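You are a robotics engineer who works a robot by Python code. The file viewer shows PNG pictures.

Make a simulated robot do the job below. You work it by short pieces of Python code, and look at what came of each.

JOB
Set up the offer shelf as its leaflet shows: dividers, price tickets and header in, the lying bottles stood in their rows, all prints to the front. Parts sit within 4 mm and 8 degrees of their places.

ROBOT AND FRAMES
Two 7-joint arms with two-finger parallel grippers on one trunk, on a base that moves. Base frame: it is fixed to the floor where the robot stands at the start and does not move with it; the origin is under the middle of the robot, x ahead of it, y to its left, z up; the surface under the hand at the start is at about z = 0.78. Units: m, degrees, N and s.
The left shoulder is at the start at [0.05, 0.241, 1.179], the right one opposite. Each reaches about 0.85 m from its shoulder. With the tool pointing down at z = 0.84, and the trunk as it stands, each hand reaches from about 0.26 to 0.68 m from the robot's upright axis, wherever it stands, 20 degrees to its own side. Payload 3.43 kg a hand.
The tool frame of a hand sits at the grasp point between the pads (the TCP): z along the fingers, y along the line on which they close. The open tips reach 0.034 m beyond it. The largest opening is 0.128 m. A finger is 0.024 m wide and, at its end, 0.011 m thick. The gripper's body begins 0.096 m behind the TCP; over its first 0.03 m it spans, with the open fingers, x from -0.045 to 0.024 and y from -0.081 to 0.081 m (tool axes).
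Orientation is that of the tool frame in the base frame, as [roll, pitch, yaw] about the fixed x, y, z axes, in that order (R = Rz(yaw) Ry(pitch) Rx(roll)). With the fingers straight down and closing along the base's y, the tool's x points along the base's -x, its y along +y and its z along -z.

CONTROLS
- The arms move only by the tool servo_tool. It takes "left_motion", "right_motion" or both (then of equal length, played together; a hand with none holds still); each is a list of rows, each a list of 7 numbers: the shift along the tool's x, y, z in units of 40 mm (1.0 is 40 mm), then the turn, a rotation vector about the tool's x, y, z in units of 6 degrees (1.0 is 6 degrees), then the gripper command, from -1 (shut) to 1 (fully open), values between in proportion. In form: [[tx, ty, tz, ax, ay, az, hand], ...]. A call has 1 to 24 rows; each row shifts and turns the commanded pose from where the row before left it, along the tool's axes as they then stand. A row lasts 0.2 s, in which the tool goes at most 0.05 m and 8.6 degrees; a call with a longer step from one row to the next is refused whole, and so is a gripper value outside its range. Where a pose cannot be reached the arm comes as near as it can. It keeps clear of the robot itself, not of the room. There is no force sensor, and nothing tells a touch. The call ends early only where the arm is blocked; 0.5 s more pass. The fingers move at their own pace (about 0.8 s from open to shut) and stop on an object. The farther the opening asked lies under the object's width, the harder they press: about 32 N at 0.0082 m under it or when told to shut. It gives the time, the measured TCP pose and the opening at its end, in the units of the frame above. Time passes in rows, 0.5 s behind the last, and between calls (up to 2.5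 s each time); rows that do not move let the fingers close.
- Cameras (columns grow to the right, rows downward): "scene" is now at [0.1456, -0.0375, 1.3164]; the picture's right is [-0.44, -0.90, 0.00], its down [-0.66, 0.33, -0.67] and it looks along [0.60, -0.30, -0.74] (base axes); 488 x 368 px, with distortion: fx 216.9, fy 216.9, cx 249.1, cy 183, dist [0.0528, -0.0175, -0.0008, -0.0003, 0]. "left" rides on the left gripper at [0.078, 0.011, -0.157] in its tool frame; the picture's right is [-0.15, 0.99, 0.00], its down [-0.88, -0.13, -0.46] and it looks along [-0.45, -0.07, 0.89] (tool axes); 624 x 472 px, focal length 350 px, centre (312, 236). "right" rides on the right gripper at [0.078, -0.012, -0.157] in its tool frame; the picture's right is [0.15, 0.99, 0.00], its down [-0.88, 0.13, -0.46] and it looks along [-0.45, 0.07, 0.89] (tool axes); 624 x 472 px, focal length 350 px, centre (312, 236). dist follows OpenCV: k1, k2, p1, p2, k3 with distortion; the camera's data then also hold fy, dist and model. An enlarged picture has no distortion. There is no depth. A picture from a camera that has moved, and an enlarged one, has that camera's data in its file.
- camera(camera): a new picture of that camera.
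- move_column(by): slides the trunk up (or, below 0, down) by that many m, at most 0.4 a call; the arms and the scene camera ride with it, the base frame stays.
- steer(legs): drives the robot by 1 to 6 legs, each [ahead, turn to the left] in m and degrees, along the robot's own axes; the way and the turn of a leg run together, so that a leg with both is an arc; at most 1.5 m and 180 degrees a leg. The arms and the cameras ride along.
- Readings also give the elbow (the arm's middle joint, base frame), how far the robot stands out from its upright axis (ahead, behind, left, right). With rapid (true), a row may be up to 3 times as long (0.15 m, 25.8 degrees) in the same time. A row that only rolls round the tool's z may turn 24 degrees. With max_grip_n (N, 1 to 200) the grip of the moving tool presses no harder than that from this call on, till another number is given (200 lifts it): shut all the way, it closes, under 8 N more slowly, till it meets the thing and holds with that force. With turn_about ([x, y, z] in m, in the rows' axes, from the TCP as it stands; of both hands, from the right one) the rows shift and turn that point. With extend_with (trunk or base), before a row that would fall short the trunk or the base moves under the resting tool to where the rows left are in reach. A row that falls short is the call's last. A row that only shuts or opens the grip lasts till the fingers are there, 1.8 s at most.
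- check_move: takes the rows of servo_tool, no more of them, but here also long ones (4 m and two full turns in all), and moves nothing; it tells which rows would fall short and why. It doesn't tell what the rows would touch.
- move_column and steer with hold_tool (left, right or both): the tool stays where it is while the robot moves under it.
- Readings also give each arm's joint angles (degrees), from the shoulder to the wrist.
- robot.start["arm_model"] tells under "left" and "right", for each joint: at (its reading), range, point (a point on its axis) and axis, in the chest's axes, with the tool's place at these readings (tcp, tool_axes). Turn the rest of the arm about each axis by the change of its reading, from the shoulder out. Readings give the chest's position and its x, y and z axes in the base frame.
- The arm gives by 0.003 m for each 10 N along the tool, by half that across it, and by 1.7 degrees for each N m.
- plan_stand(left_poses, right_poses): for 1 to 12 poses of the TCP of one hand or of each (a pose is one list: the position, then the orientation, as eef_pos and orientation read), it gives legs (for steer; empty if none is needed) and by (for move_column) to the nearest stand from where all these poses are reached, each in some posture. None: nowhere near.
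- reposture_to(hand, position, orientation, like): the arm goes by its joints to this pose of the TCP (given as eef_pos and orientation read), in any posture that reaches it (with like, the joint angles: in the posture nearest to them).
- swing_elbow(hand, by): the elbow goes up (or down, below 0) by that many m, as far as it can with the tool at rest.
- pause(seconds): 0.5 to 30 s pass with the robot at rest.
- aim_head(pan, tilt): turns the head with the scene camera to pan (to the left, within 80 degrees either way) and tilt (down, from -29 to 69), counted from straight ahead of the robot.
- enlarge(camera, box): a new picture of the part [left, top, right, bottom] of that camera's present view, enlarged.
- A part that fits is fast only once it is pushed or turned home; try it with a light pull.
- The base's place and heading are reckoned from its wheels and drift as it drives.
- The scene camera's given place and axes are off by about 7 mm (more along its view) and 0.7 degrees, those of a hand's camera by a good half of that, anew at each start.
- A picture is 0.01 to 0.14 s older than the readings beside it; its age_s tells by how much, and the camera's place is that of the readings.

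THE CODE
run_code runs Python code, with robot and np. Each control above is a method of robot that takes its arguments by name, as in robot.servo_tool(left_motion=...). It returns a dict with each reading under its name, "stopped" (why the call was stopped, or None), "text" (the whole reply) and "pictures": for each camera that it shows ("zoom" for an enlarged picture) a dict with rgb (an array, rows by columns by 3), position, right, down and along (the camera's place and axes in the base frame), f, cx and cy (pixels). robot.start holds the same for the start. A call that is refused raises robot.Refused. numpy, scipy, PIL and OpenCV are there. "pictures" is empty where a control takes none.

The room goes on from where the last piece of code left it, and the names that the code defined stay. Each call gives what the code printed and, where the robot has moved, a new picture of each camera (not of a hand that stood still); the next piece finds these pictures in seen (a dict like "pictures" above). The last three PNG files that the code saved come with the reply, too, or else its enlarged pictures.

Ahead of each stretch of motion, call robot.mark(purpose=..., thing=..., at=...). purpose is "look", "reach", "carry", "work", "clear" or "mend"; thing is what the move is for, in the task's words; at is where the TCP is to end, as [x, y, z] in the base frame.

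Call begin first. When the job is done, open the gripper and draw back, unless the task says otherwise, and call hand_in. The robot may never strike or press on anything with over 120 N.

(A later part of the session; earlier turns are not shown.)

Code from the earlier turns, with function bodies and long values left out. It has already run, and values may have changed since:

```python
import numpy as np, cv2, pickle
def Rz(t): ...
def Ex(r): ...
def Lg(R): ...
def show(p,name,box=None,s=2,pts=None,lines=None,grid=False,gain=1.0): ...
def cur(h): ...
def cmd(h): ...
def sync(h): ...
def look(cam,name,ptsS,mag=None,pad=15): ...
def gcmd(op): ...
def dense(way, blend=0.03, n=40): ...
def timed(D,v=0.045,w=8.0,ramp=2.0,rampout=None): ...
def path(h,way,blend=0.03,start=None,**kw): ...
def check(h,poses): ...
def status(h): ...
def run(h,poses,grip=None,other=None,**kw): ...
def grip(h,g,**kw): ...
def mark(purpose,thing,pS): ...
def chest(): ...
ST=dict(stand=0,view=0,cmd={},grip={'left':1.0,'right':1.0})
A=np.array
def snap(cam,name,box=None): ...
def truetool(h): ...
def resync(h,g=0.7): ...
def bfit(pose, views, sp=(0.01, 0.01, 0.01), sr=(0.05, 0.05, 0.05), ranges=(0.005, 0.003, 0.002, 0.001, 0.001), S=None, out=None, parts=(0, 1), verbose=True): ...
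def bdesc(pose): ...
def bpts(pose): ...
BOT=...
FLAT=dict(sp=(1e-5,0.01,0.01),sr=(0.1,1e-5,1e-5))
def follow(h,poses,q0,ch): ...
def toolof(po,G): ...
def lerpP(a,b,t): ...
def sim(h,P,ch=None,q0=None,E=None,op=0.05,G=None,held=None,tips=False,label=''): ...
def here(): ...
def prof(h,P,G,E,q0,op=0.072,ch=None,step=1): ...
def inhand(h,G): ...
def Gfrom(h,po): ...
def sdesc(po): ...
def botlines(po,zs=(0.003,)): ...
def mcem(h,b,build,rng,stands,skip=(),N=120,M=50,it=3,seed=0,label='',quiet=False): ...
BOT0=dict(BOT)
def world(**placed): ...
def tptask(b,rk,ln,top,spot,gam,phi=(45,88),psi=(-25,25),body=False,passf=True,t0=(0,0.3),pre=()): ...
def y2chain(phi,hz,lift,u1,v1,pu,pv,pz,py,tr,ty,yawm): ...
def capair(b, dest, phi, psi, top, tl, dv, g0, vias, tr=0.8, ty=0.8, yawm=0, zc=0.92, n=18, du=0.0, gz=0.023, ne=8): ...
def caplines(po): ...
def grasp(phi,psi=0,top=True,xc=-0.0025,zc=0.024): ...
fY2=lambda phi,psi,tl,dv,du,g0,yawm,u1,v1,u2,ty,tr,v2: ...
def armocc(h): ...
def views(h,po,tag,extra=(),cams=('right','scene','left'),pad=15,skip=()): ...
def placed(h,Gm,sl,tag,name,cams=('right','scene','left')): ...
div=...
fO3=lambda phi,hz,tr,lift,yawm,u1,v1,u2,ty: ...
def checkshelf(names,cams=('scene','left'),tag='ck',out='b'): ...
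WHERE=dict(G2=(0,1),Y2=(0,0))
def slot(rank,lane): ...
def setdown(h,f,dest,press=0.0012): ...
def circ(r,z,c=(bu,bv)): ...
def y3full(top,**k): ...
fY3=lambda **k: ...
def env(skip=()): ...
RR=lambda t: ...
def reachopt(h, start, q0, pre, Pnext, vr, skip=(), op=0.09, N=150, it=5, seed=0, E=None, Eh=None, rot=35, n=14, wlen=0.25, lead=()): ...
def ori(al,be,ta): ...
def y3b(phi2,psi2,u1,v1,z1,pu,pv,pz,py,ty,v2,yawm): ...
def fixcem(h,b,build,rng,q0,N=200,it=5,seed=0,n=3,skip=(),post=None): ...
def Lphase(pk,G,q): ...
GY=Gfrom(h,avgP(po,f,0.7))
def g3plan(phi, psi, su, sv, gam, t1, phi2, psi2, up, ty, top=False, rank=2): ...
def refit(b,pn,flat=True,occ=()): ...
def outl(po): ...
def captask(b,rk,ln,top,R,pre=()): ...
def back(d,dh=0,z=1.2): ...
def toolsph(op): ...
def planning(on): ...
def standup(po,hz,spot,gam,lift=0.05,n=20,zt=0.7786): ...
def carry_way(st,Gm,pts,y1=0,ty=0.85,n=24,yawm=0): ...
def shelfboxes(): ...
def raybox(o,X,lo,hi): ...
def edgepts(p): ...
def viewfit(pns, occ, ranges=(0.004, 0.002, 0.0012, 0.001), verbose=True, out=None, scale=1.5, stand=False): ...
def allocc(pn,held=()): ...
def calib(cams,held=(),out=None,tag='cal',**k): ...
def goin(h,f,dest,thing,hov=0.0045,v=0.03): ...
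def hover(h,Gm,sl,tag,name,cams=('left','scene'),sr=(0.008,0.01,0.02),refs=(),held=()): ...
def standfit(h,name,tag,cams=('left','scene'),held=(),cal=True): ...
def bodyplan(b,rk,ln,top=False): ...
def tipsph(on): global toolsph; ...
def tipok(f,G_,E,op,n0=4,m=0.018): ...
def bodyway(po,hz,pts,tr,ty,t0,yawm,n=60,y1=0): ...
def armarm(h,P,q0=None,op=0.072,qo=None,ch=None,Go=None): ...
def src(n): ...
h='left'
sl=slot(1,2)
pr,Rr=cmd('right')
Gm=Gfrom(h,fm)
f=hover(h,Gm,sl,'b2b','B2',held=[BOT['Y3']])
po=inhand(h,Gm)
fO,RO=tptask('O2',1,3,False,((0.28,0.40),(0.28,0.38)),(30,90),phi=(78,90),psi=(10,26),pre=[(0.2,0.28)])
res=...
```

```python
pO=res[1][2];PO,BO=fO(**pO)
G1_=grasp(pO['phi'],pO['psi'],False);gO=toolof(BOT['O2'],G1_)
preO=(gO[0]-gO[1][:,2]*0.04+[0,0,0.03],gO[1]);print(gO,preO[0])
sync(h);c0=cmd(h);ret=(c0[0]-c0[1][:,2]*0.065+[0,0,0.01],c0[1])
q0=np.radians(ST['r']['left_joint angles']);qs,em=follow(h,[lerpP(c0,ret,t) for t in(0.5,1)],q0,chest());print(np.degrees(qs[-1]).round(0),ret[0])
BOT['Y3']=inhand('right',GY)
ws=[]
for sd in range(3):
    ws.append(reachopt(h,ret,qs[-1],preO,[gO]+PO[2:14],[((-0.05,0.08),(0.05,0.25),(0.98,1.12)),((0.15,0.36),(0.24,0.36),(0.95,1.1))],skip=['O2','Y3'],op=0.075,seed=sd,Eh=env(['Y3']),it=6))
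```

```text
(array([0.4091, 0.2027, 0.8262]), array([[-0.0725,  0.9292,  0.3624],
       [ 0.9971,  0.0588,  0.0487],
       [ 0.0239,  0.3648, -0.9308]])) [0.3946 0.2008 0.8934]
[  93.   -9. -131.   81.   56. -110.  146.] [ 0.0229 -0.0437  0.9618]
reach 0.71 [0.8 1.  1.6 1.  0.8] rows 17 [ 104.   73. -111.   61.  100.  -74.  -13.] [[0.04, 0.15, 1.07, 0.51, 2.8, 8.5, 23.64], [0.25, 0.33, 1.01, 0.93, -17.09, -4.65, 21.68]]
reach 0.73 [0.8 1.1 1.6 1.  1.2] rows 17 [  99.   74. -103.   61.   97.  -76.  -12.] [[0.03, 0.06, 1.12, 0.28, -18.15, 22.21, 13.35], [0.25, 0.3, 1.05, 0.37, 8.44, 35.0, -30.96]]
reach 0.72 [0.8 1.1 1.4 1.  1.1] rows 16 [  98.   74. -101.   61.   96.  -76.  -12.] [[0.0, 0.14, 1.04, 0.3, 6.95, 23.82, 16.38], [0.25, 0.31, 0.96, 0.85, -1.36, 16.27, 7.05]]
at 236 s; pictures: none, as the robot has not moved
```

```python
E=env(['Y3'])
for w in ws:
    T=path(h,[ret]+w,blend=[0.02,0.05,0.05],v=0.045,ramp=1.5)
    qe=sim(h,T[2:],E=E,op=0.09,tips=True,q0=q0);print(len(T),armarm(h,T,Go=GY,op=0.09))
    sim(h,PO[1:],E=env(['O2']),op=0.04,q0=qe)
T=path(h,[ret]+ws[1],blend=[0.02,0.05,0.05],v=0.045,ramp=1.5);prof(h,T,None,E,q0,op=0.09)
```

```text
n 18 err 0.0000 q [99, 49, -135, 56, 96, -53, -25] {'arm': (0.041, ('wrist', 'panel', 16)), 'hand': (0.0186, ('tip', 'B2', 0)), 'self': (0.0774, 4), 'jm': (5.6275, (6, 0)), 'ext': (0.0546, 17)}
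20 (0.083, 'wrist', 'bottle', 1)
 n 26 err 0.0003 q [101, 12, -105, 52, 97, -79, 52] {'arm': (0.0417, ('wrist', 'Y2', 8)), 'hand': (0.0241, ('finger', 'O3c', 25)), 'self': (0.109, 19), 'jm': (10.8426, (4, 18)), 'ext': (0.0261, 0)}
 n 18 err 0.0000 q [97, 51, -129, 56, 92, -56, -25] {'arm': (0.046, ('wrist', 'panel', 17)), 'hand': (0.0233, ('tip', 'B2', 0)), 'self': (0.08, 3), 'jm': (6.2931, (6, 0)), 'ext': (0.0546, 17)}
20 (0.083, 'wrist', 'bottle', 1)
 n 26 err 0.0003 q [99, 13, -100, 52, 92, -81, 52] {'arm': (0.0424, ('wrist', 'Y2', 8)), 'hand': (0.0241, ('finger', 'O3c', 25)), 'self': (0.109, 19), 'jm': (10.8428, (4, 18)), 'ext': (0.0261, 0)}
 n 18 err 0.0000 q [96, 51, -127, 56, 91, -56, -25] {'arm': (0.0427, ('wrist', 'panel', 16)), 'hand': (0.023, ('tip', 'B2', 0)), 'self': (0.0662, 5), 'jm': (5.2954, (6, 0)), 'ext': (0.0546, 17)}
20 (0.083, 'wrist', 'bottle', 1)
 n 26 err 0.0003 q [98, 13, -99, 52, 91, -82, 52] {'arm': (0.0425, ('wrist', 'Y2', 8)), 'hand': (0.0241, ('finger', 'O3c', 25)), 'self': (0.109, 19), 'jm': (10.8429, (4, 18)), 'ext': (0.0261, 0)}
0 [ 0.072 -0.044  0.94 ] hand   7 tip    B2     arm 135 jm 11 [91, -6, -135, 77, 53, -104, 144]
1 [ 0.033 -0.043  0.958] hand  14 tip    B2     arm 166 jm  6 [93, -8, -132, 81, 55, -109, 145]
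2 [ 0.024 -0.024  0.992] hand  23 tip    B2     arm 172 jm  6 [100, -2, -126, 94, 59, -109, 147]
3 [ 0.025 -0.001  1.027] hand  30 tip    B2c    arm 167 jm  8 [107, 7, -121, 106, 62, -107, 145]
4 [0.026 0.022 1.061] hand  46 tip    B2c    arm 179 jm 11 [112, 17, -115, 115, 67, -104, 142]
5 [0.029 0.047 1.094] hand  71 tip    B2c    arm 204 jm 14 [118, 27, -110, 121, 72, -101, 135]
6 [0.047 0.078 1.109] hand  88 tip    B2c    arm 227 jm 17 [121, 39, -108, 127, 75, -96, 124]
7 [0.075 0.109 1.103] hand  65 tip    Y2c    arm 228 jm 12 [123, 52, -110, 132, 72, -92, 110]
8 [0.103 0.139 1.094] hand  49 tip    panel  arm 208 jm 10 [124, 64, -112, 134, 71, -87, 94]
9 [0.132 0.169 1.085] hand  29 tip    panel  arm 186 jm 11 [126, 76, -114, 133, 71, -83, 75]
10 [0.161 0.2   1.076] hand  28 tip    Y2c    arm 176 jm 15 [127, 86, -115, 129, 74, -80, 55]
11 [0.189 0.23  1.067] hand  29 tip    panel  arm 181 jm 20 [127, 93, -114, 124, 79, -79, 35]
12 [0.218 0.26  1.058] hand  39 tip    panel  arm 189 jm 28 [127, 96, -114, 116, 83, -79, 17]
13 [0.249 0.283 1.045] hand  66 tip    panel  arm 192 jm 32 [126, 96, -115, 107, 87, -79, 0]
14 [0.28  0.281 1.018] hand  75 tip    panel  arm 166 jm 28 [123, 90, -119, 99, 87, -75, -8]
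15 [0.307 0.263 0.99 ] hand  50 body   panel  arm 125 jm 23 [119, 81, -124, 92, 87, -69, -11]
16 [0.333 0.244 0.961] hand  34 body   panel  arm  89 jm 20 [113, 72, -127, 83, 87, -64, -14]
17 [0.36  0.225 0.932] hand  35 body   panel  arm  64 jm 19 [107, 63, -128, 74, 89, -59, -17]
18 [0.386 0.207 0.903] hand  38 tip    O2     arm  48 jm 18 [99, 54, -129, 61, 91, -56, -23]
19 [0.395 0.201 0.893] hand  31 tip    O2     arm  46 jm 19 [97, 51, -128, 56, 91, -56, -25]
err 7.009866933580406e-06
at 236 s; pictures: none, as the robot has not moved
```

```python
print(check(h,T))
g=[gcmd(0.09)]*4+[gcmd(0.046)]*(len(T)-4)
mark('reach','orange bottle',gO[0])
run(h,T,g)
calib(['scene'],held=[BOT['Y3']])
BOT['Y3']=inhand('right',GY)
checkshelf(['Y2','G2','B2','O3'],cams=('scene',))
```

```text
every row is in reach
left t=240.4 S [0.3938 0.2025 0.8906] err mm [-0.8  1.7 -2.8] deg [-0.07 -0.    0.05] open 0.0458 q [94.1, 52.4, -123.1, 57.6, 87.4, -57.1, -24.0] elbow [0.12 0.4  1.22] chest [0.1591, 0.0238, 1.221]
viewfit ['cals'] n [245] med 0.13 [ 0.1 -0.1  0.2 -0.9 -0.  -0.5]
scene Y2 [-0.3  0.4] yaw -0.6 sd [0.5 0.3]
scene G2 [0.1 0.4] yaw 0.2 sd [0.5 0.4]
scene B2 [ 0.7 -0.5] yaw -0.8 sd [0.7 0.5]
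scene O3 [0.1 0.6] yaw -0.8 sd [0.7 0.6]
at 240 s; pictures: scene, left, b.png
```

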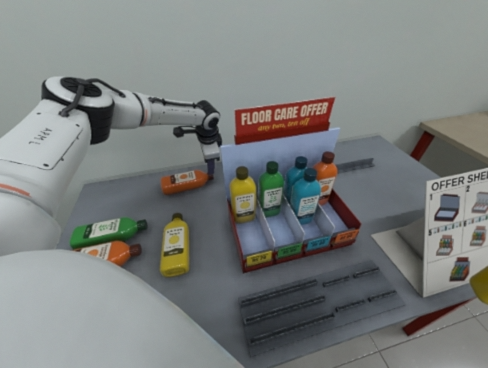

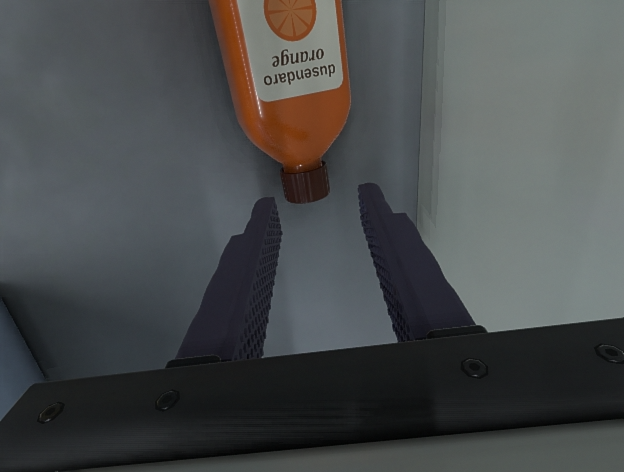

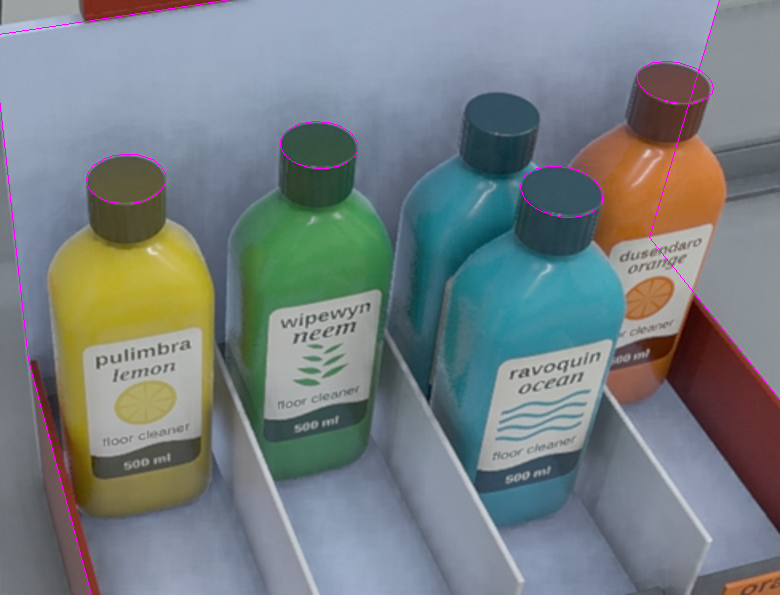

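```python
hr='right';po=inhand(hr,GY);print(sdesc(po))
V=views(hr,po,'y3',skip=['Y3'],cams=('right',))
f=bfit(po,V,sp=(0.002,0.002,0.001),sr=(0.02,0.02,0.03),ranges=(0.003,0.002,0.001,0.001),out='a');print(sdesc(f))
slY=slot(1,0);E=env(['Y3'])
qr=np.radians(ST['r']['right_joint angles'])
Pw=carry_way(po,GY,[[-0.12,0.02,0.96],[-0.02,0.115,0.925],[0.096,0.1275,0.908]],ty=0.8)
# bring the tilt to zero as well
T=timed(dense([cmd(hr)]+Pw[1:],0,n=3),v=0.045,ramp=2,rampout=2.5)
qe=prof(hr,T+[toolof(slY,GY)],GY,E,qr,op=0.032);print(armarm(hr,T,op=0.032))
```

```text
bottom [-0.2376 -0.2144  0.977 ] rot(u,v,z) deg [  0.81  -0.29 -25.88]
fit n 63 med mm 0.1 d mm [-0.  -0.3  0.6] deg [-0.25  0.05  0.43]
bottom [-0.238  -0.215   0.9776] rot(u,v,z) deg [  0.57  -0.19 -25.45]
0 [-0.248 -0.211  1.179] hand 194 tip    leaf4  held 110 leaf2  tilt  1 arm 418 jm 39 [114, 67, -98, 105, 125, -59, -30]
1 [-0.234 -0.181  1.178] hand 188 tip    leaf4  held 109 leaf2  tilt  0 arm 405 jm 34 [115, 65, -98, 110, 122, -56, -24]
2 [-0.214 -0.142  1.175] hand 186 tip    leaf4  held 113 leaf2  tilt  0 arm 388 jm 30 [115, 62, -98, 114, 120, -52, -18]
3 [-0.193 -0.102  1.172] hand 195 tip    leaf4  held 133 leaf2  tilt  0 arm 372 jm 27 [116, 57, -99, 117, 118, -49, -15]
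4 [-0.173 -0.063  1.169] hand 212 tip    leaf4  held 141 tray   tilt  0 arm 358 jm 26 [115, 52, -98, 118, 118, -46, -12]
5 [-0.152 -0.024  1.167] hand 238 tip    leaf4  held 123 tray   tilt  0 arm 346 jm 26 [115, 46, -98, 118, 117, -44, -10]
6 [-0.131  0.014  1.163] hand 224 tip    B2c    held 106 tray   tilt  0 arm 337 jm 27 [114, 39, -98, 117, 116, -42, -8]
7 [-0.1    0.043  1.152] hand 199 tip    B2c    held  77 tray   tilt  0 arm 318 jm 31 [112, 31, -98, 113, 116, -40, -9]
8 [-0.068  0.072  1.141] hand 181 tip    B2c    held  50 tray   tilt  0 arm 306 jm 36 [111, 23, -98, 108, 115, -38, -9]
9 [-0.036  0.1    1.131] hand 171 tip    Y2c    held  30 tray   tilt  0 arm 301 jm 38 [109, 15, -98, 102, 114, -36, -9]
10 [0.006 0.11  1.123] hand 133 tip    Y2c    held  22 tray   tilt  0 arm 291 jm 30 [107, 7, -97, 92, 115, -38, -12]
11 [0.049 0.115 1.117] hand  96 tip    Y2c    held  16 tray   tilt  0 arm 255 jm 23 [103, 0, -96, 80, 117, -40, -17]
12 [0.075 0.117 1.113] hand  78 tip    Y2c    held  12 tray   tilt  0 arm 230 jm 18 [101, -5, -95, 72, 118, -42, -21]
13 [0.084 0.118 1.112] hand  72 tip    Y2c    held  11 tray   tilt  0 arm 222 jm 16 [101, -7, -95, 69, 118, -43, -22]
14 [0.091 0.118 1.023] hand  13 tip    Y2c    held -64 tray   tilt  0 arm 162 jm 15 [92, -8, -100, 67, 114, -37, -26]
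err 1.1811306828899295e-05
(0.136, 'tip', 'wrist', 13)
at 240 s; pictures: a.png
```

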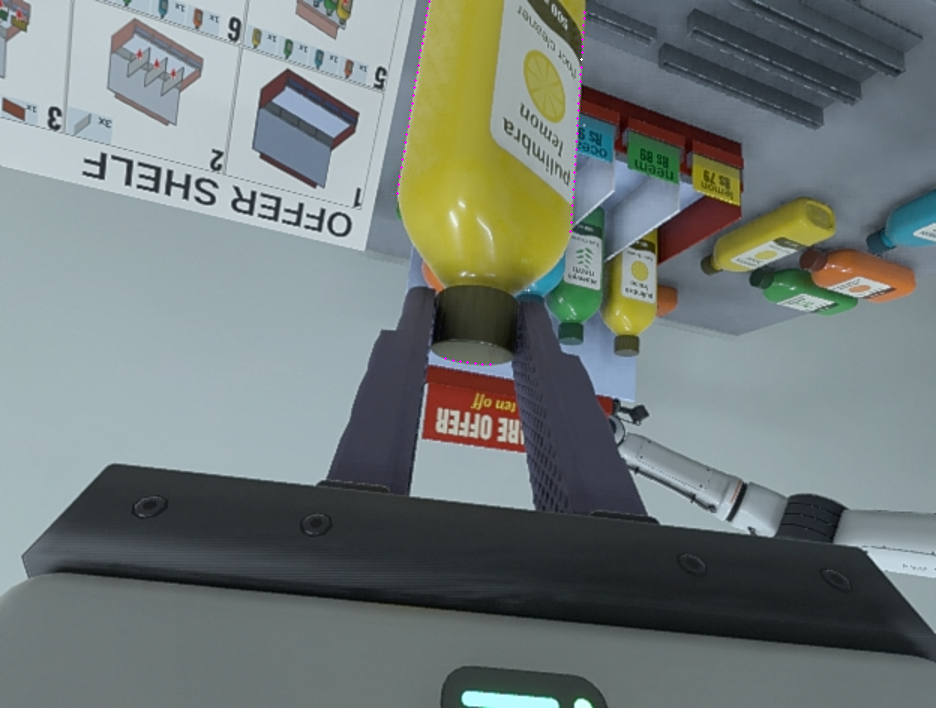

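```python
GY=Gfrom(hr,lerpP(po,f,0.6));print(check(hr,T))
mark('carry','yellow bottle',toolof(slY,GY)[0])
run(hr,T,-1)
BOT['Y3']=inhand(hr,GY)
f=hover(hr,GY,slY,'y3a','Y3',cams=('right','scene'))
```

```text
every row is in reach
right t=243.7 S [0.0853 0.118  1.1133] err mm [ 1.1 -0.4  1.5] deg [0.05 0.03 0.03] open 0.0324 q [101.8, -6.7, -95.5, 68.8, 119.8, -42.7, -22.9] elbow [-0.34 -0.09  1.27] chest [0.1586, 0.0228, 1.2168]
no edges ['calr']
viewfit ['cals'] n [221] med 0.09 [ 0.2  0.1 -0.  -0.3  0.   0.1]
  y3ar off [-6.  -0.8 90.6] cap [-5.6 -0.5 90.6] n 63
  y3as off [-8.   0.9 90. ] cap [-7.3  1.  90. ] n 70
fit n 137 med mm 0.41 d mm [0.6 0.6 0. ] deg [0.16 0.08 0.36]
kin off [-5.9 -0.6 90.2] [-0.11  0.06  0.28] 
 bottom [0.0973 0.1278 0.9098] rot(u,v,z) deg [0.05 0.14 0.65] off mm [-5.5  0.3 90.2] cap [-5.   0.1 90.2] sd [0.4 0.3 0.5]
at 244 s; pictures: scene, right, a.png
```

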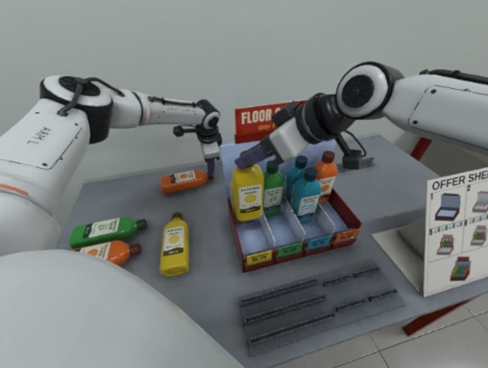

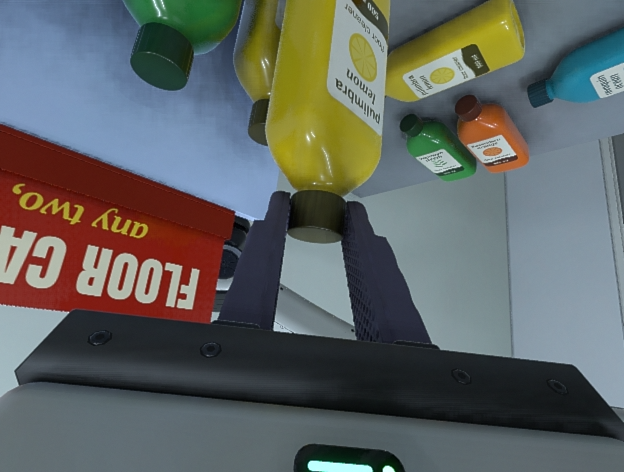

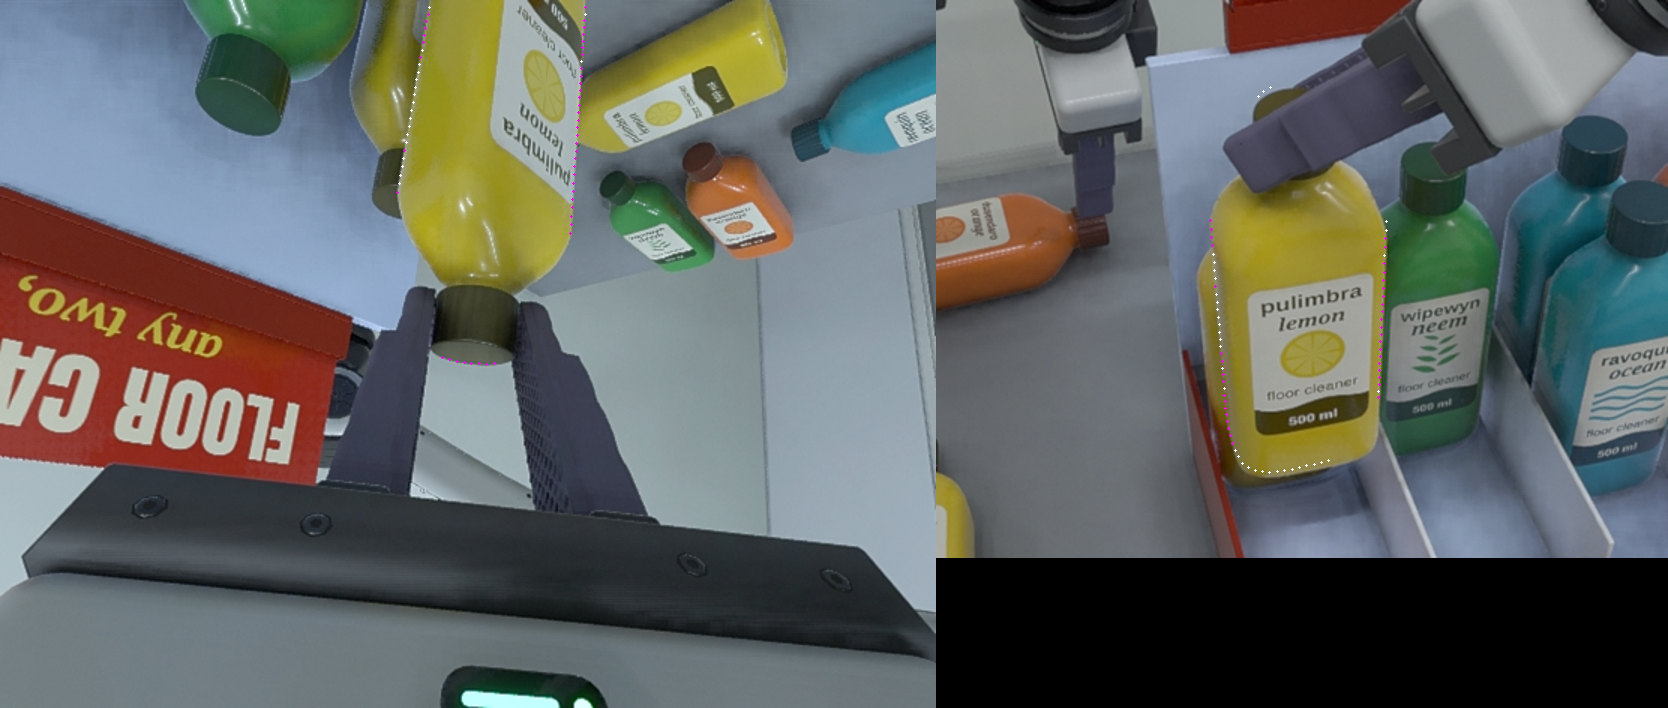

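```python
po=inhand(hr,GY)
V=views(hr,po,'y3b',extra=div,skip=['Y3'],cams=('scene',),pad=5)
ff=bfit(po,V,sp=(0.004,0.004,0.004),sr=(0.008,0.008,0.02),ranges=(0.006,0.004,0.002,0.001,0.001),out='a');print(((ff[0]-slY[0])*1000).round(1),sdesc(ff),(bfit.sd[:3]*1000).round(1))
show('y3bs','b',s=2.5,gain=1.3,lines=botlines(po))
```

```text
fit n 89 med mm 0.21 d mm [-2.3  1.5 -0. ] deg [ 0.03 -0.07  0.05]
[-8.1  1.  90.2] bottom [0.0947 0.1285 0.9098] rot(u,v,z) deg [-0.08 -0.01  0.33] [1.6 0.5 1.9]
at 244 s; pictures: a.png, b.png
```

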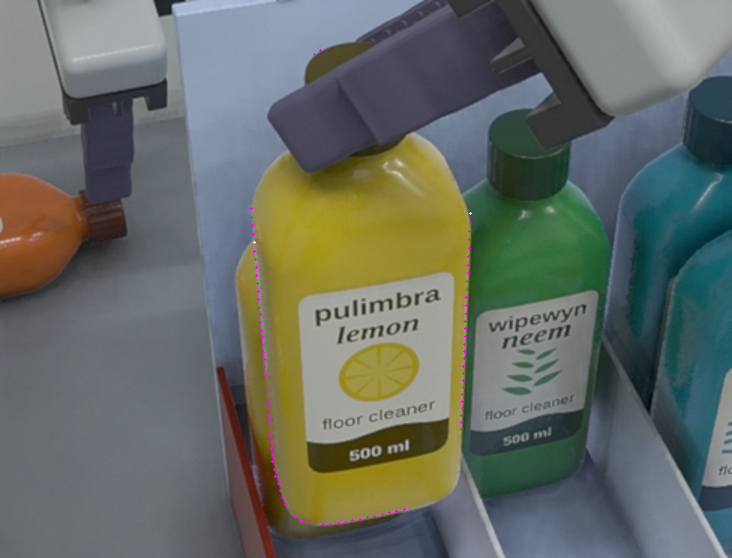

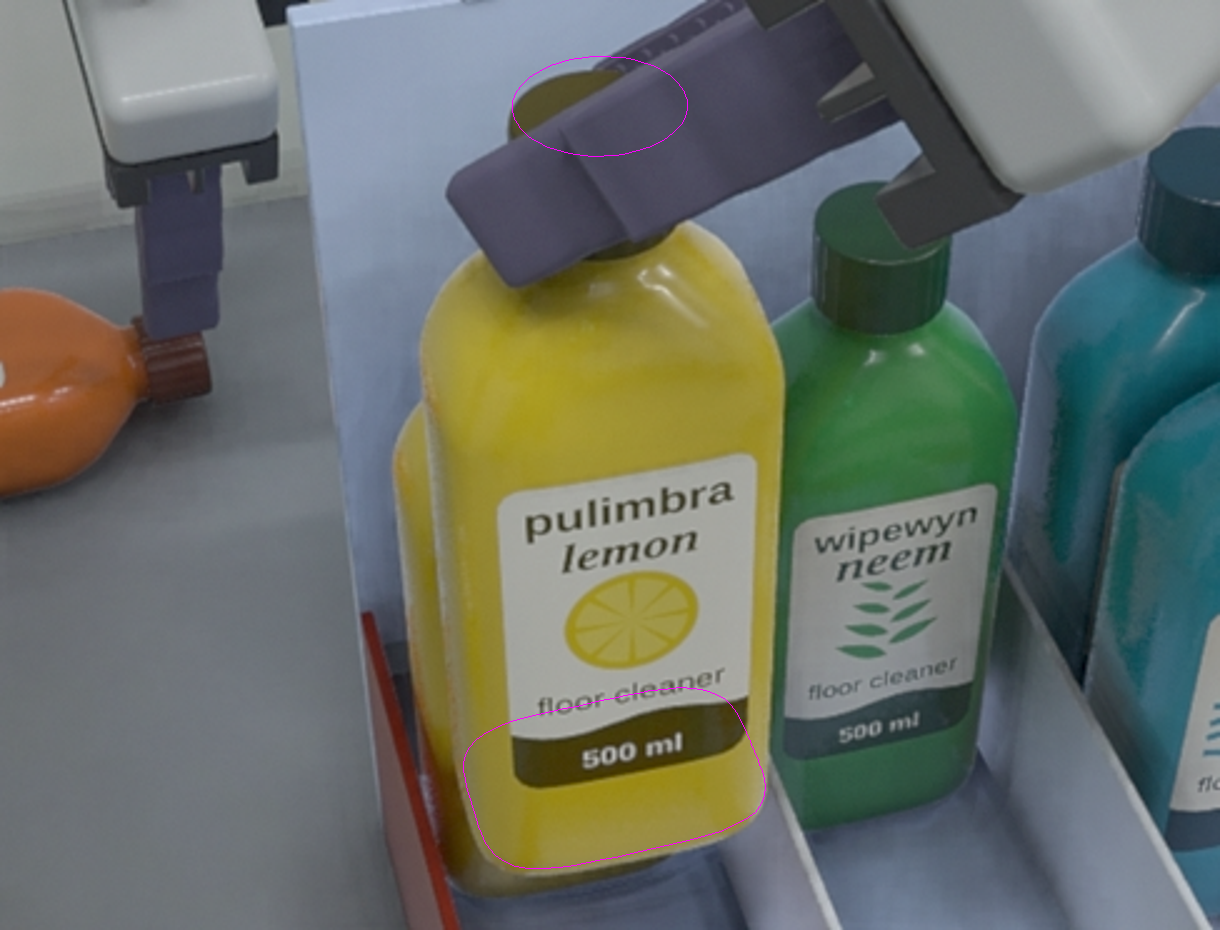

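```python
fm=(slY[0]+A([-0.007,0.0005,0.0892]),f[1]);
goin(hr,fm,slY,'yellow bottle',hov=0.005)
f=hover(hr,GY,slY,'y3c','Y3',cams=('right','scene'))
po=inhand(hr,GY);show('y3cs','b',s=2.5,gain=1.3,lines=botlines((slY[0]+[0,0,0.005],slY[1])))
```

```text
right t=245.3 S [0.0922 0.1176 1.0275] err mm [ 0.6 -0.2 -1.6] deg [0.05 0.26 0.12] open 0.0324 q [93.1, -8.4, -100.7, 67.2, 115.5, -36.0, -25.3] elbow [-0.32 -0.09  1.23] chest [0.1574, 0.0229, 1.2202]
viewfit ['calr'] n [19] med 0.19 [ 0.7 -0.5  0.1  0.4  0.4 -0.6]
viewfit ['cals'] n [186] med 0.09 [ 0.2  0.1 -0.1 -0.3  0.1  0.1]
  y3cr off [ 1.1 -1.8  4. ] cap [ 1.5 -0.9  4. ] n 43
  y3cs off [ 0.1 -0.3  3.7] cap [1.3 0.4 3.7] n 41
fit n 88 med mm 0.27 d mm [-0.4 -0.2  0.4] deg [-0.1   0.36 -0.26]
kin off [ 0.8 -2.   3.8] [-0.16  0.17 -0.23] 
 bottom [0.1025 0.1251 0.8237] rot(u,v,z) deg [-0.26  0.53 -0.49] off mm [-0.3 -2.4  4.1] cap [ 1.5 -1.5  4.1] sd [0.5 0.4 0.5]
at 245 s; pictures: scene, right, a.png, b.png
```

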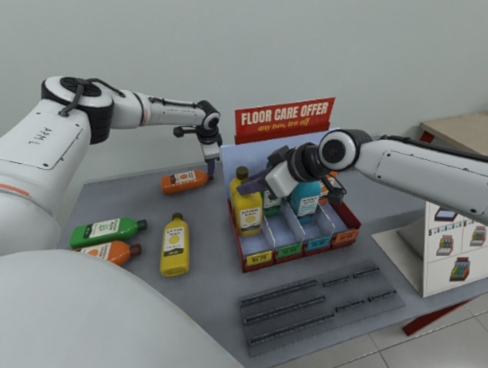

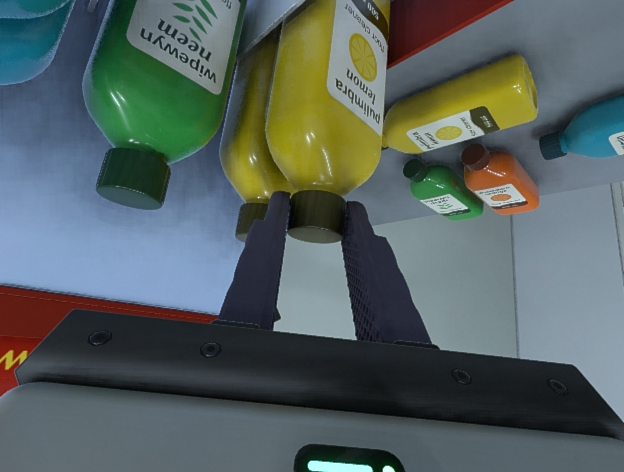

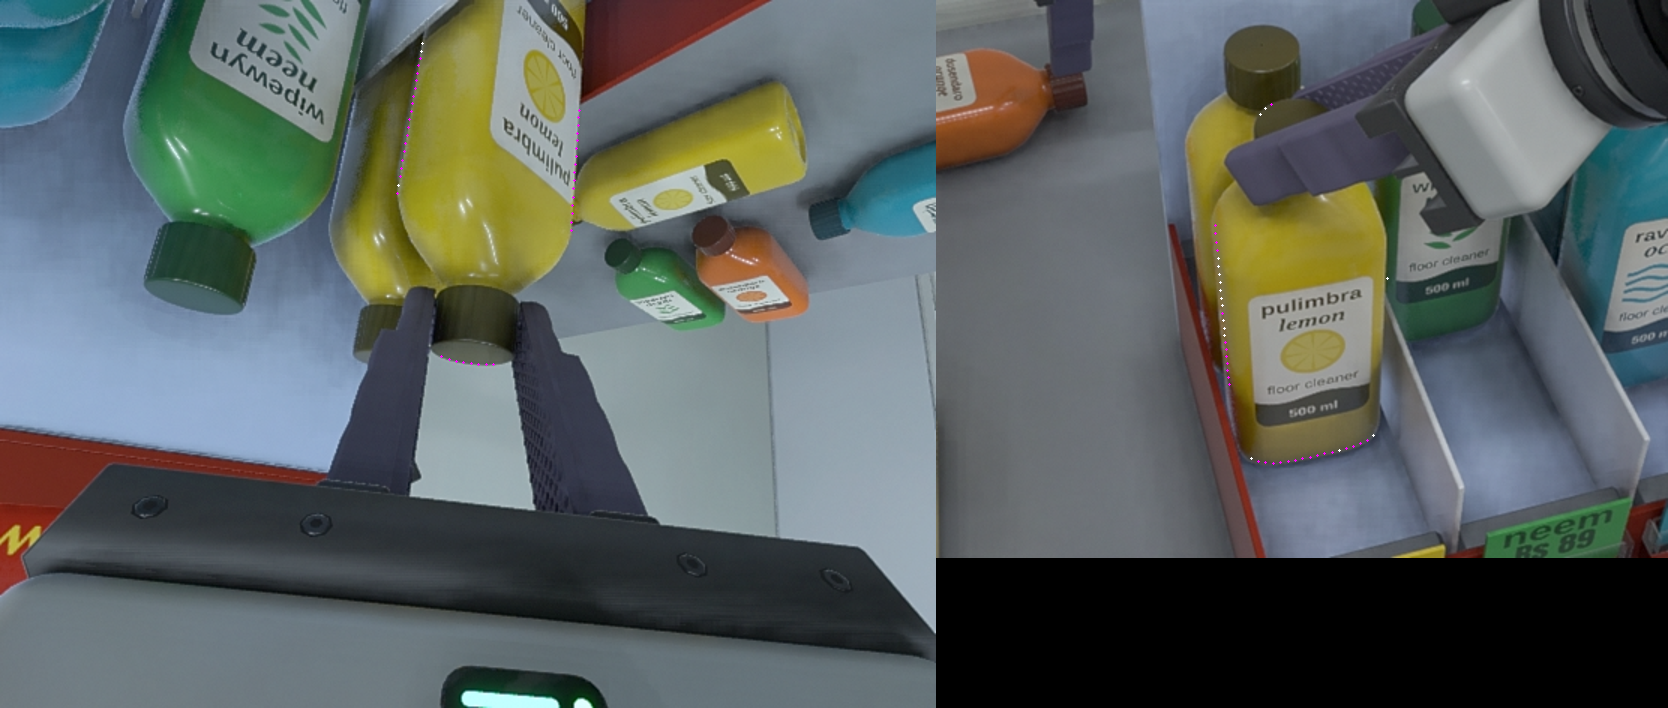

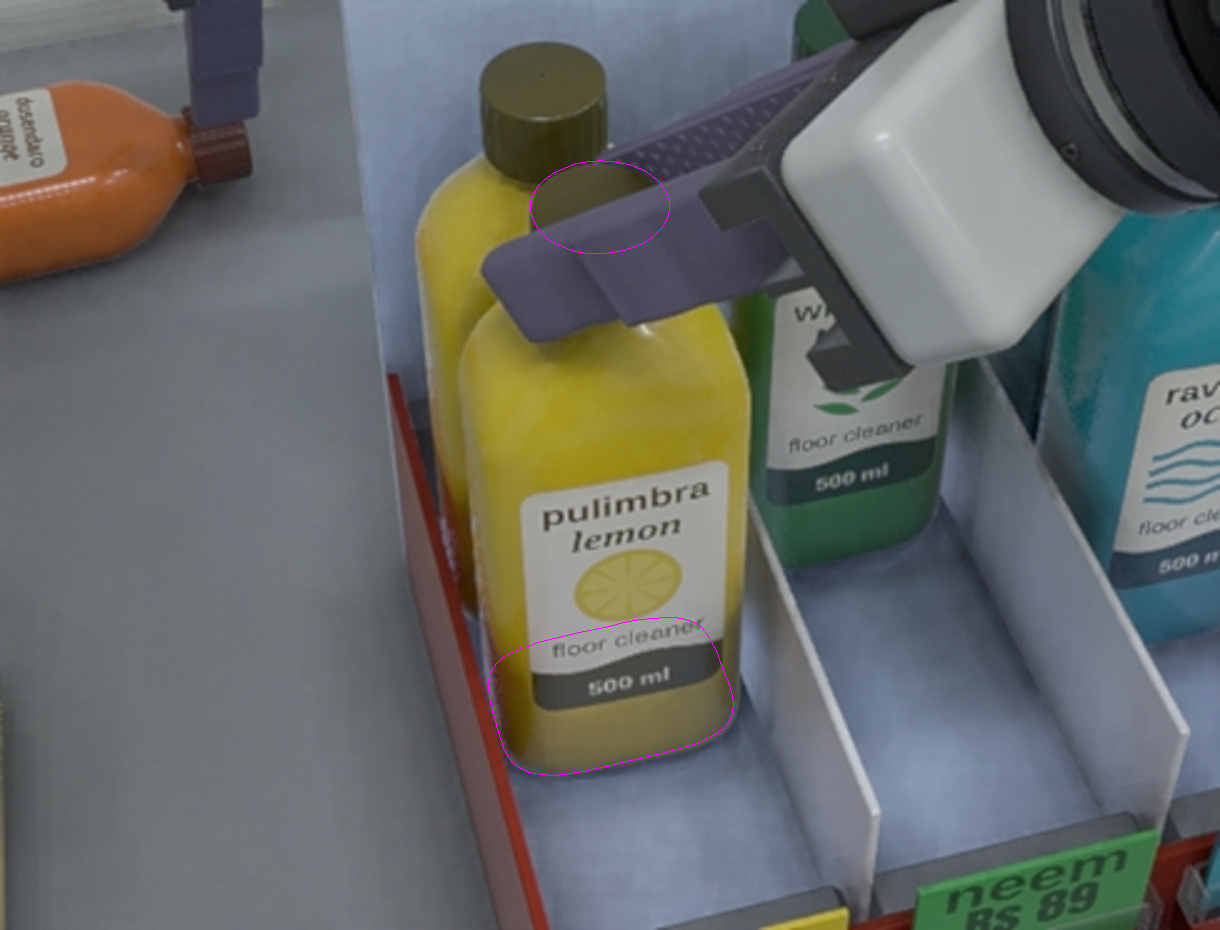

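```python
fm=(slY[0]+A([0.0006,-0.0007,0.0037]),Ex(np.radians([-0.15,0.25,-0.2])))
setdown(hr,fm,slY,press=0.0012)
look('scene','s',bpts(slY),pad=5);show('s','a',s=2.2,gain=1.3,lines=botlines(slY))
```

```text
right t=245.9 S [0.0896 0.1173 1.0239] err mm [-1.2 -0.5  1.4] deg [ 0.12 -0.3  -0.15] open 0.0324 q [92.4, -7.9, -100.9, 67.9, 115.0, -35.1, -25.5] elbow [-0.33 -0.09  1.23] chest [0.1572, 0.0228, 1.2202]
at 246 s; pictures: scene, right, a.png
```

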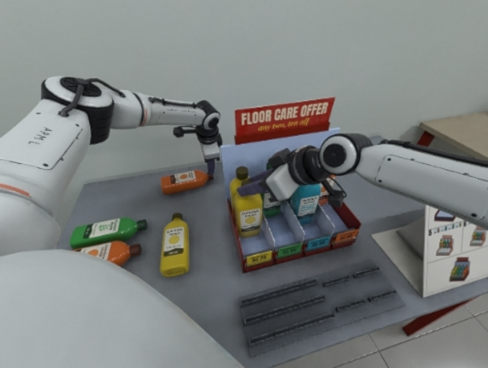

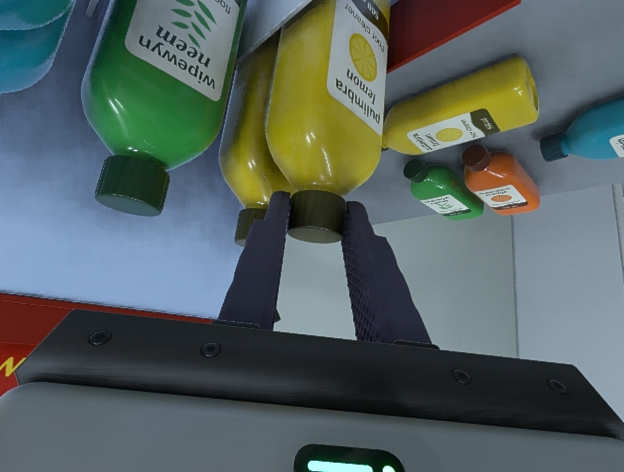

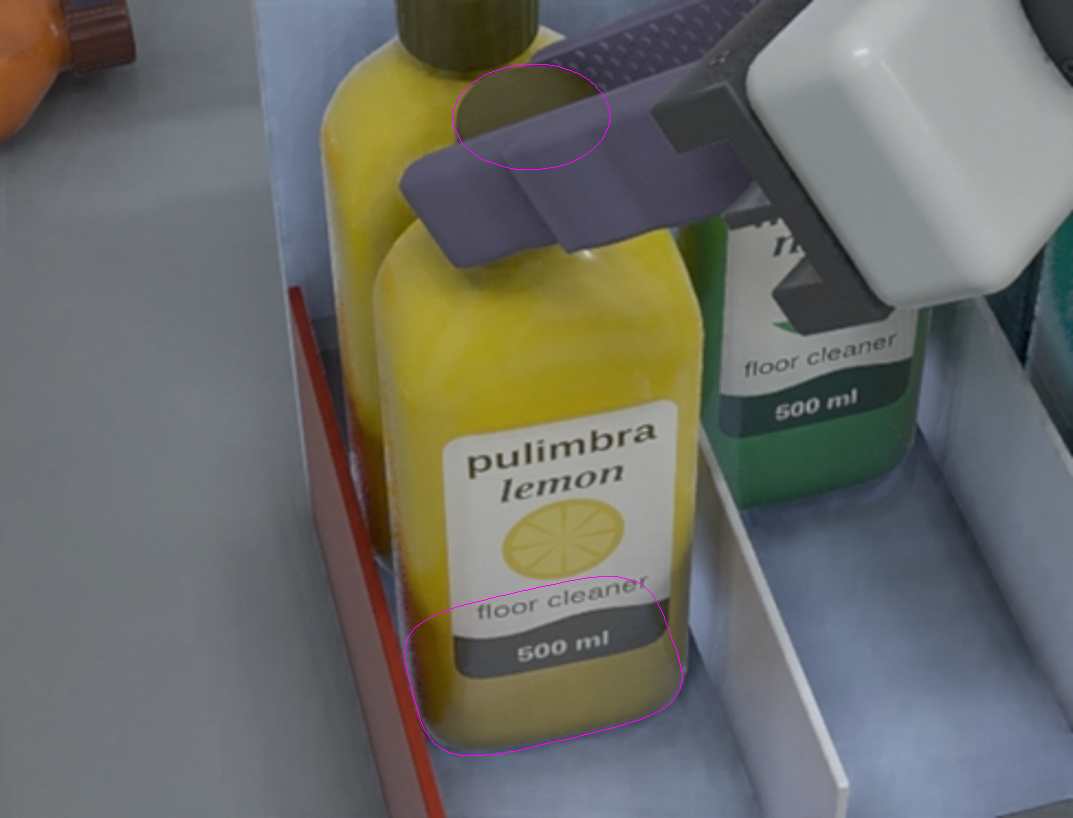

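```python
ST['inhand']=[];world()
Rp=Rz(np.radians(20))@Rr;pp=A([-0.2,-0.27,1.21])
c0=cmd(hr);ret=(c0[0]-c0[1][:,2]*0.04+[0,0,0.015],c0[1])
Tr=path(hr,[ret,(pp,Rp)],blend=0.03,v=0.045,ramp=1.5)
qr=np.radians(ST['r']['right_joint angles']);qpark=prof(hr,Tr,None,env(['Y3']),qr,op=0.044)
print(armarm(h,PO[1:],qo=qpark,op=0.04))
```

```text
0 [0.085 0.113 1.034] hand  16 tip    Y2c    arm 173 jm 16 [94, -7, -100, 69, 116, -36, -25]
1 [0.064 0.093 1.064] hand  53 tip    Y2c    arm 210 jm 22 [97, -1, -99, 75, 117, -38, -24]
2 [0.041 0.062 1.079] hand  76 tip    G2c    arm 220 jm 28 [98, 5, -98, 80, 118, -40, -25]
3 [0.017 0.03  1.092] hand  73 tip    B2c    arm 213 jm 35 [99, 12, -97, 83, 119, -42, -27]
4 [-0.006 -0.002  1.104] hand  84 tip    B2c    arm 212 jm 41 [100, 18, -95, 86, 121, -45, -30]
5 [-0.029 -0.034  1.117] hand 109 tip    B2c    arm 218 jm 41 [100, 23, -93, 87, 123, -48, -33]
6 [-0.052 -0.066  1.13 ] hand 137 tip    B2c    arm 230 jm 39 [100, 28, -92, 88, 125, -52, -36]
7 [-0.076 -0.098  1.142] hand 143 finger leaf4  arm 248 jm 37 [100, 33, -90, 87, 127, -56, -40]
8 [-0.099 -0.131  1.155] hand 128 tip    leaf4  arm 271 jm 35 [101, 37, -89, 85, 129, -61, -43]
9 [-0.122 -0.163  1.168] hand 119 tip    leaf4  arm 296 jm 33 [101, 40, -88, 82, 131, -66, -47]
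10 [-0.146 -0.195  1.18 ] hand 123 tip    leaf4  arm 321 jm 31 [102, 42, -87, 78, 133, -71, -51]
11 [-0.169 -0.227  1.193] hand 139 tip    leaf4  arm 347 jm 30 [103, 44, -86, 73, 134, -76, -55]
12 [-0.192 -0.259  1.206] hand 163 tip    leaf4  arm 373 jm 29 [103, 44, -85, 66, 135, -82, -58]
13 [-0.2  -0.27  1.21] hand 171 tip    leaf4  arm 382 jm 29 [104, 44, -85, 63, 135, -84, -60]
err 2.499604217538982e-06
(0.149, 'body', 'tip', 23)
at 246 s; pictures: none, as the robot has not moved
```

```python
mark('clear','yellow bottle',pp)
grip(hr,gcmd(0.044))
calib(['scene'])
po=BOT['O2'];V=views(h,po,'o2',skip=['O2'],cams=('left','scene'))
for k in V:
    ff=bfit(po,{k:V[k]},verbose=False,**FLAT);print(k,bdesc(ff),len(bfit.T[0][2]))
f=bfit(po,V,out='a',**FLAT);print(bdesc(f))
look('scene','s',bpts(slY),pad=5);show('s','b',s=2,gain=1.3,lines=botlines(slY))
```

```text
right t=246.6 S [0.0907 0.1176 1.0249] err mm [-0.1 -0.2  2.4] deg [ 0.07 -0.34 -0.22] open 0.0443 q [92.5, -8.0, -100.9, 67.9, 114.9, -35.1, -25.3] elbow [-0.33 -0.09  1.23] chest [0.157, 0.0231, 1.2203]
viewfit ['cals'] n [181] med 0.1 [ 0.1  0.1 -0.1 -0.3  0.1  0.1]
o2l bottom [0.4049 0.3914 0.8039] capend [0.4192 0.1954 0.8039] az -85.8 elev -0.00 65
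o2s bottom [0.4051 0.3919 0.8039] capend [0.4182 0.1958 0.8039] az -86.2 elev -0.00 120
fit n 184 med mm 0.15 d mm [ 0.  -0.1 -0.1] deg [-0.55 -0.    0.  ]
bottom [0.4048 0.3918 0.8039] capend [0.4191 0.1958 0.8039] az -85.8 elev -0.00
at 247 s; pictures: scene, right, a.png, b.png
```

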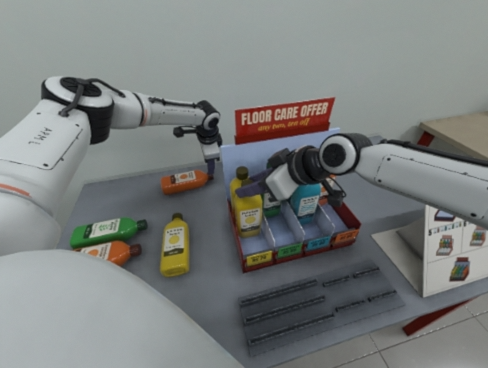

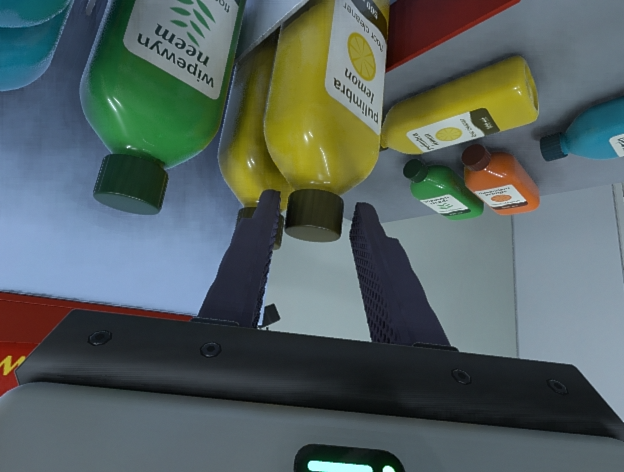

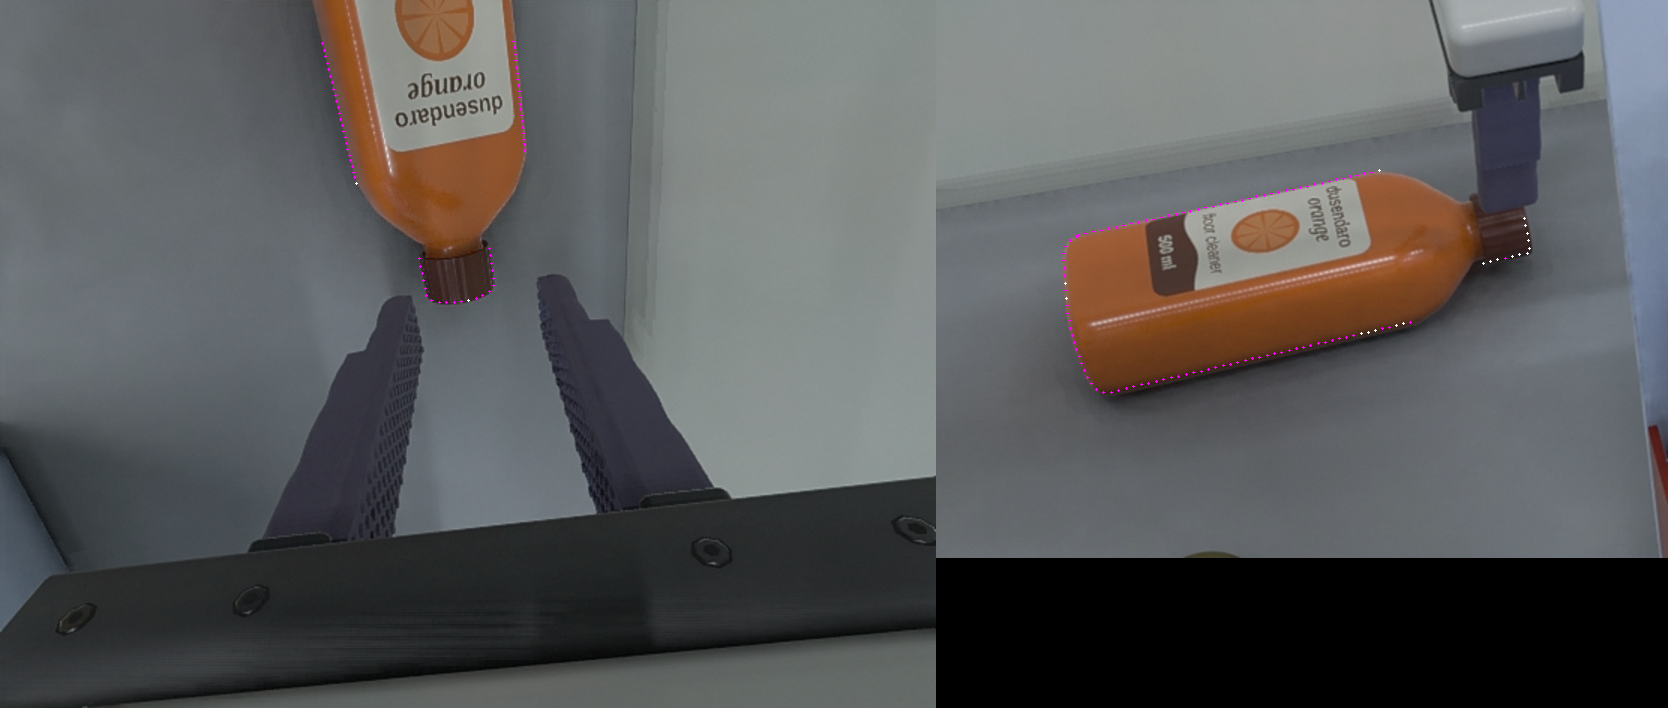

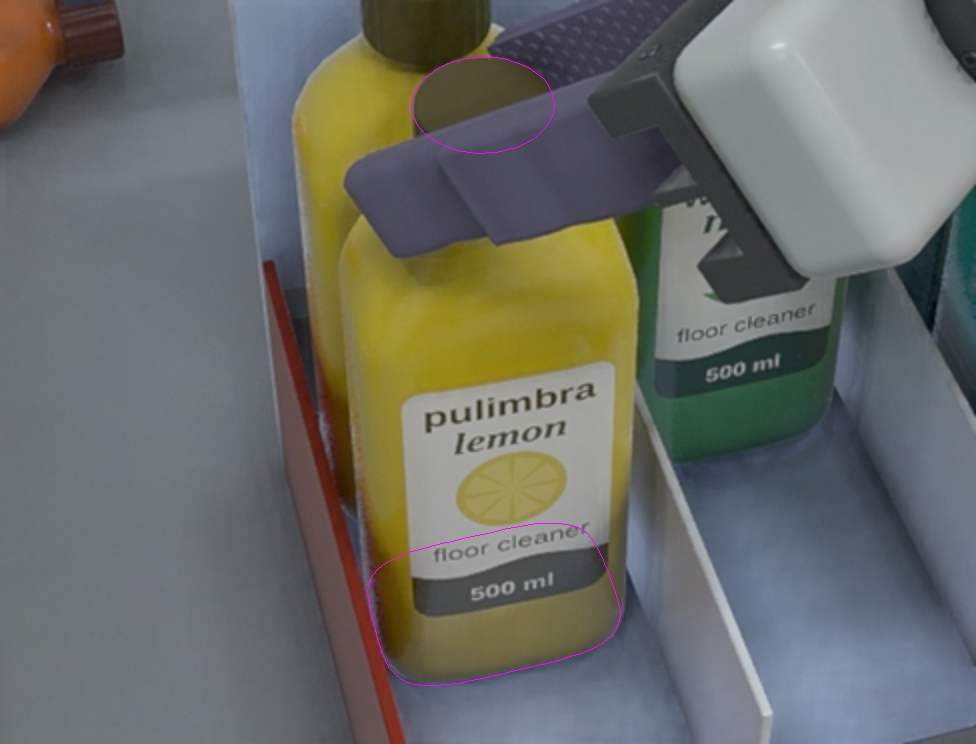

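```python
BOT0['O2']=f;world()
G1_=grasp(pO['phi'],pO['psi'],False,xc=-0.001,zc=0.0245);gO=toolof(BOT['O2'],G1_)
resync(h,1.0);resync(hr,1.0)
Tl=path(h,[(gO[0]-gO[1][:,2]*0.028,gO[1]),(gO[0]+[0,0,0.001],gO[1])],blend=0.01,v=0.015,ramp=1.5,rampout=2.5);print(len(Tl))
x,R=Tl[-1];print('lowest tip',min((x+R@A([a*0.012,b*(0.023+0.011),0.034]))[2] for a in(-1,1) for b in(-1,1)))
c0=cmd(hr);ret=(c0[0]-c0[1][:,2]*0.04+[0,0,0.015],c0[1]);Tr=path(hr,[ret,(pp,Rp)],blend=0.03,v=0.045,ramp=2)
mark('reach','orange bottle',gO[0])
run(hr,Tr,gcmd(0.044),other=(h,Tl,gcmd(0.046)));status(h)
print('rel',(gO[1].T@(truetool(h)[0]-gO[0])*1000).round(1))
snap('left','l');show('l','a',s=1.5,gain=1.3,lines=botlines(BOT['O2']))
calib(['scene','right']);checkshelf(['Y3','B2','G2','O3'],cams=('scene','right'))
```

```text
7
lowest tip 0.7833610686160384
right t=250.4 S [-0.1996 -0.2693  1.2095] err mm [ 0.4  0.7 -0.5] deg [-0.22 -0.15  0.3 ] open 0.0443 q [104.7, 44.2, -86.5, 62.9, 135.8, -84.2, -60.6] elbow [-0.58 -0.2   1.28] chest [0.1585, 0.0236, 1.2177]
left t=250.4 S [0.4082 0.2041 0.8301] err mm [-1.4 -0.2  2.4] deg [0.23 0.02 0.  ] open 0.0458 q [82.3, 45.7, -119.5, 42.3, 92.1, -51.5, -30.3] elbow [0.11 0.36 1.17] chest [0.1585, 0.0236, 1.2177]
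rel [ 0.  -0.  -3.7]
viewfit ['cals'] n [217] med 0.11 [-0.1 -0.1  0.1 -0.8  0.1 -0.5]
viewfit ['calr'] n [189] med 0.1 [ 1.   0.7 -0.4 -2.   3.6 -0.4]
scene Y3 [0.6 0. ] yaw -0.6 sd [0.5 0.4]
scene B2 [ 0.7 -0.4] yaw -0.8 sd [0.7 0.6]
scene G2 [0.1 0.3] yaw 0.1 sd [0.6 0.5]
scene O3 [-0.1  0.7] yaw -0.7 sd [0.7 0.7]
right Y3 [ 0.7 -1.2] yaw 1.1 sd [2.  2.3]
right B2 [ 0.4 -2.3] yaw 0.5 sd [2.4 1.7]
right G2 [ 0.6 -0.7] yaw -0.1 sd [3.  2.8]
right O3 [-0.7 -0.3] yaw 0.7 sd [0.6 0.4]
at 250 s; pictures: scene, right, left, a.png, b.png
```

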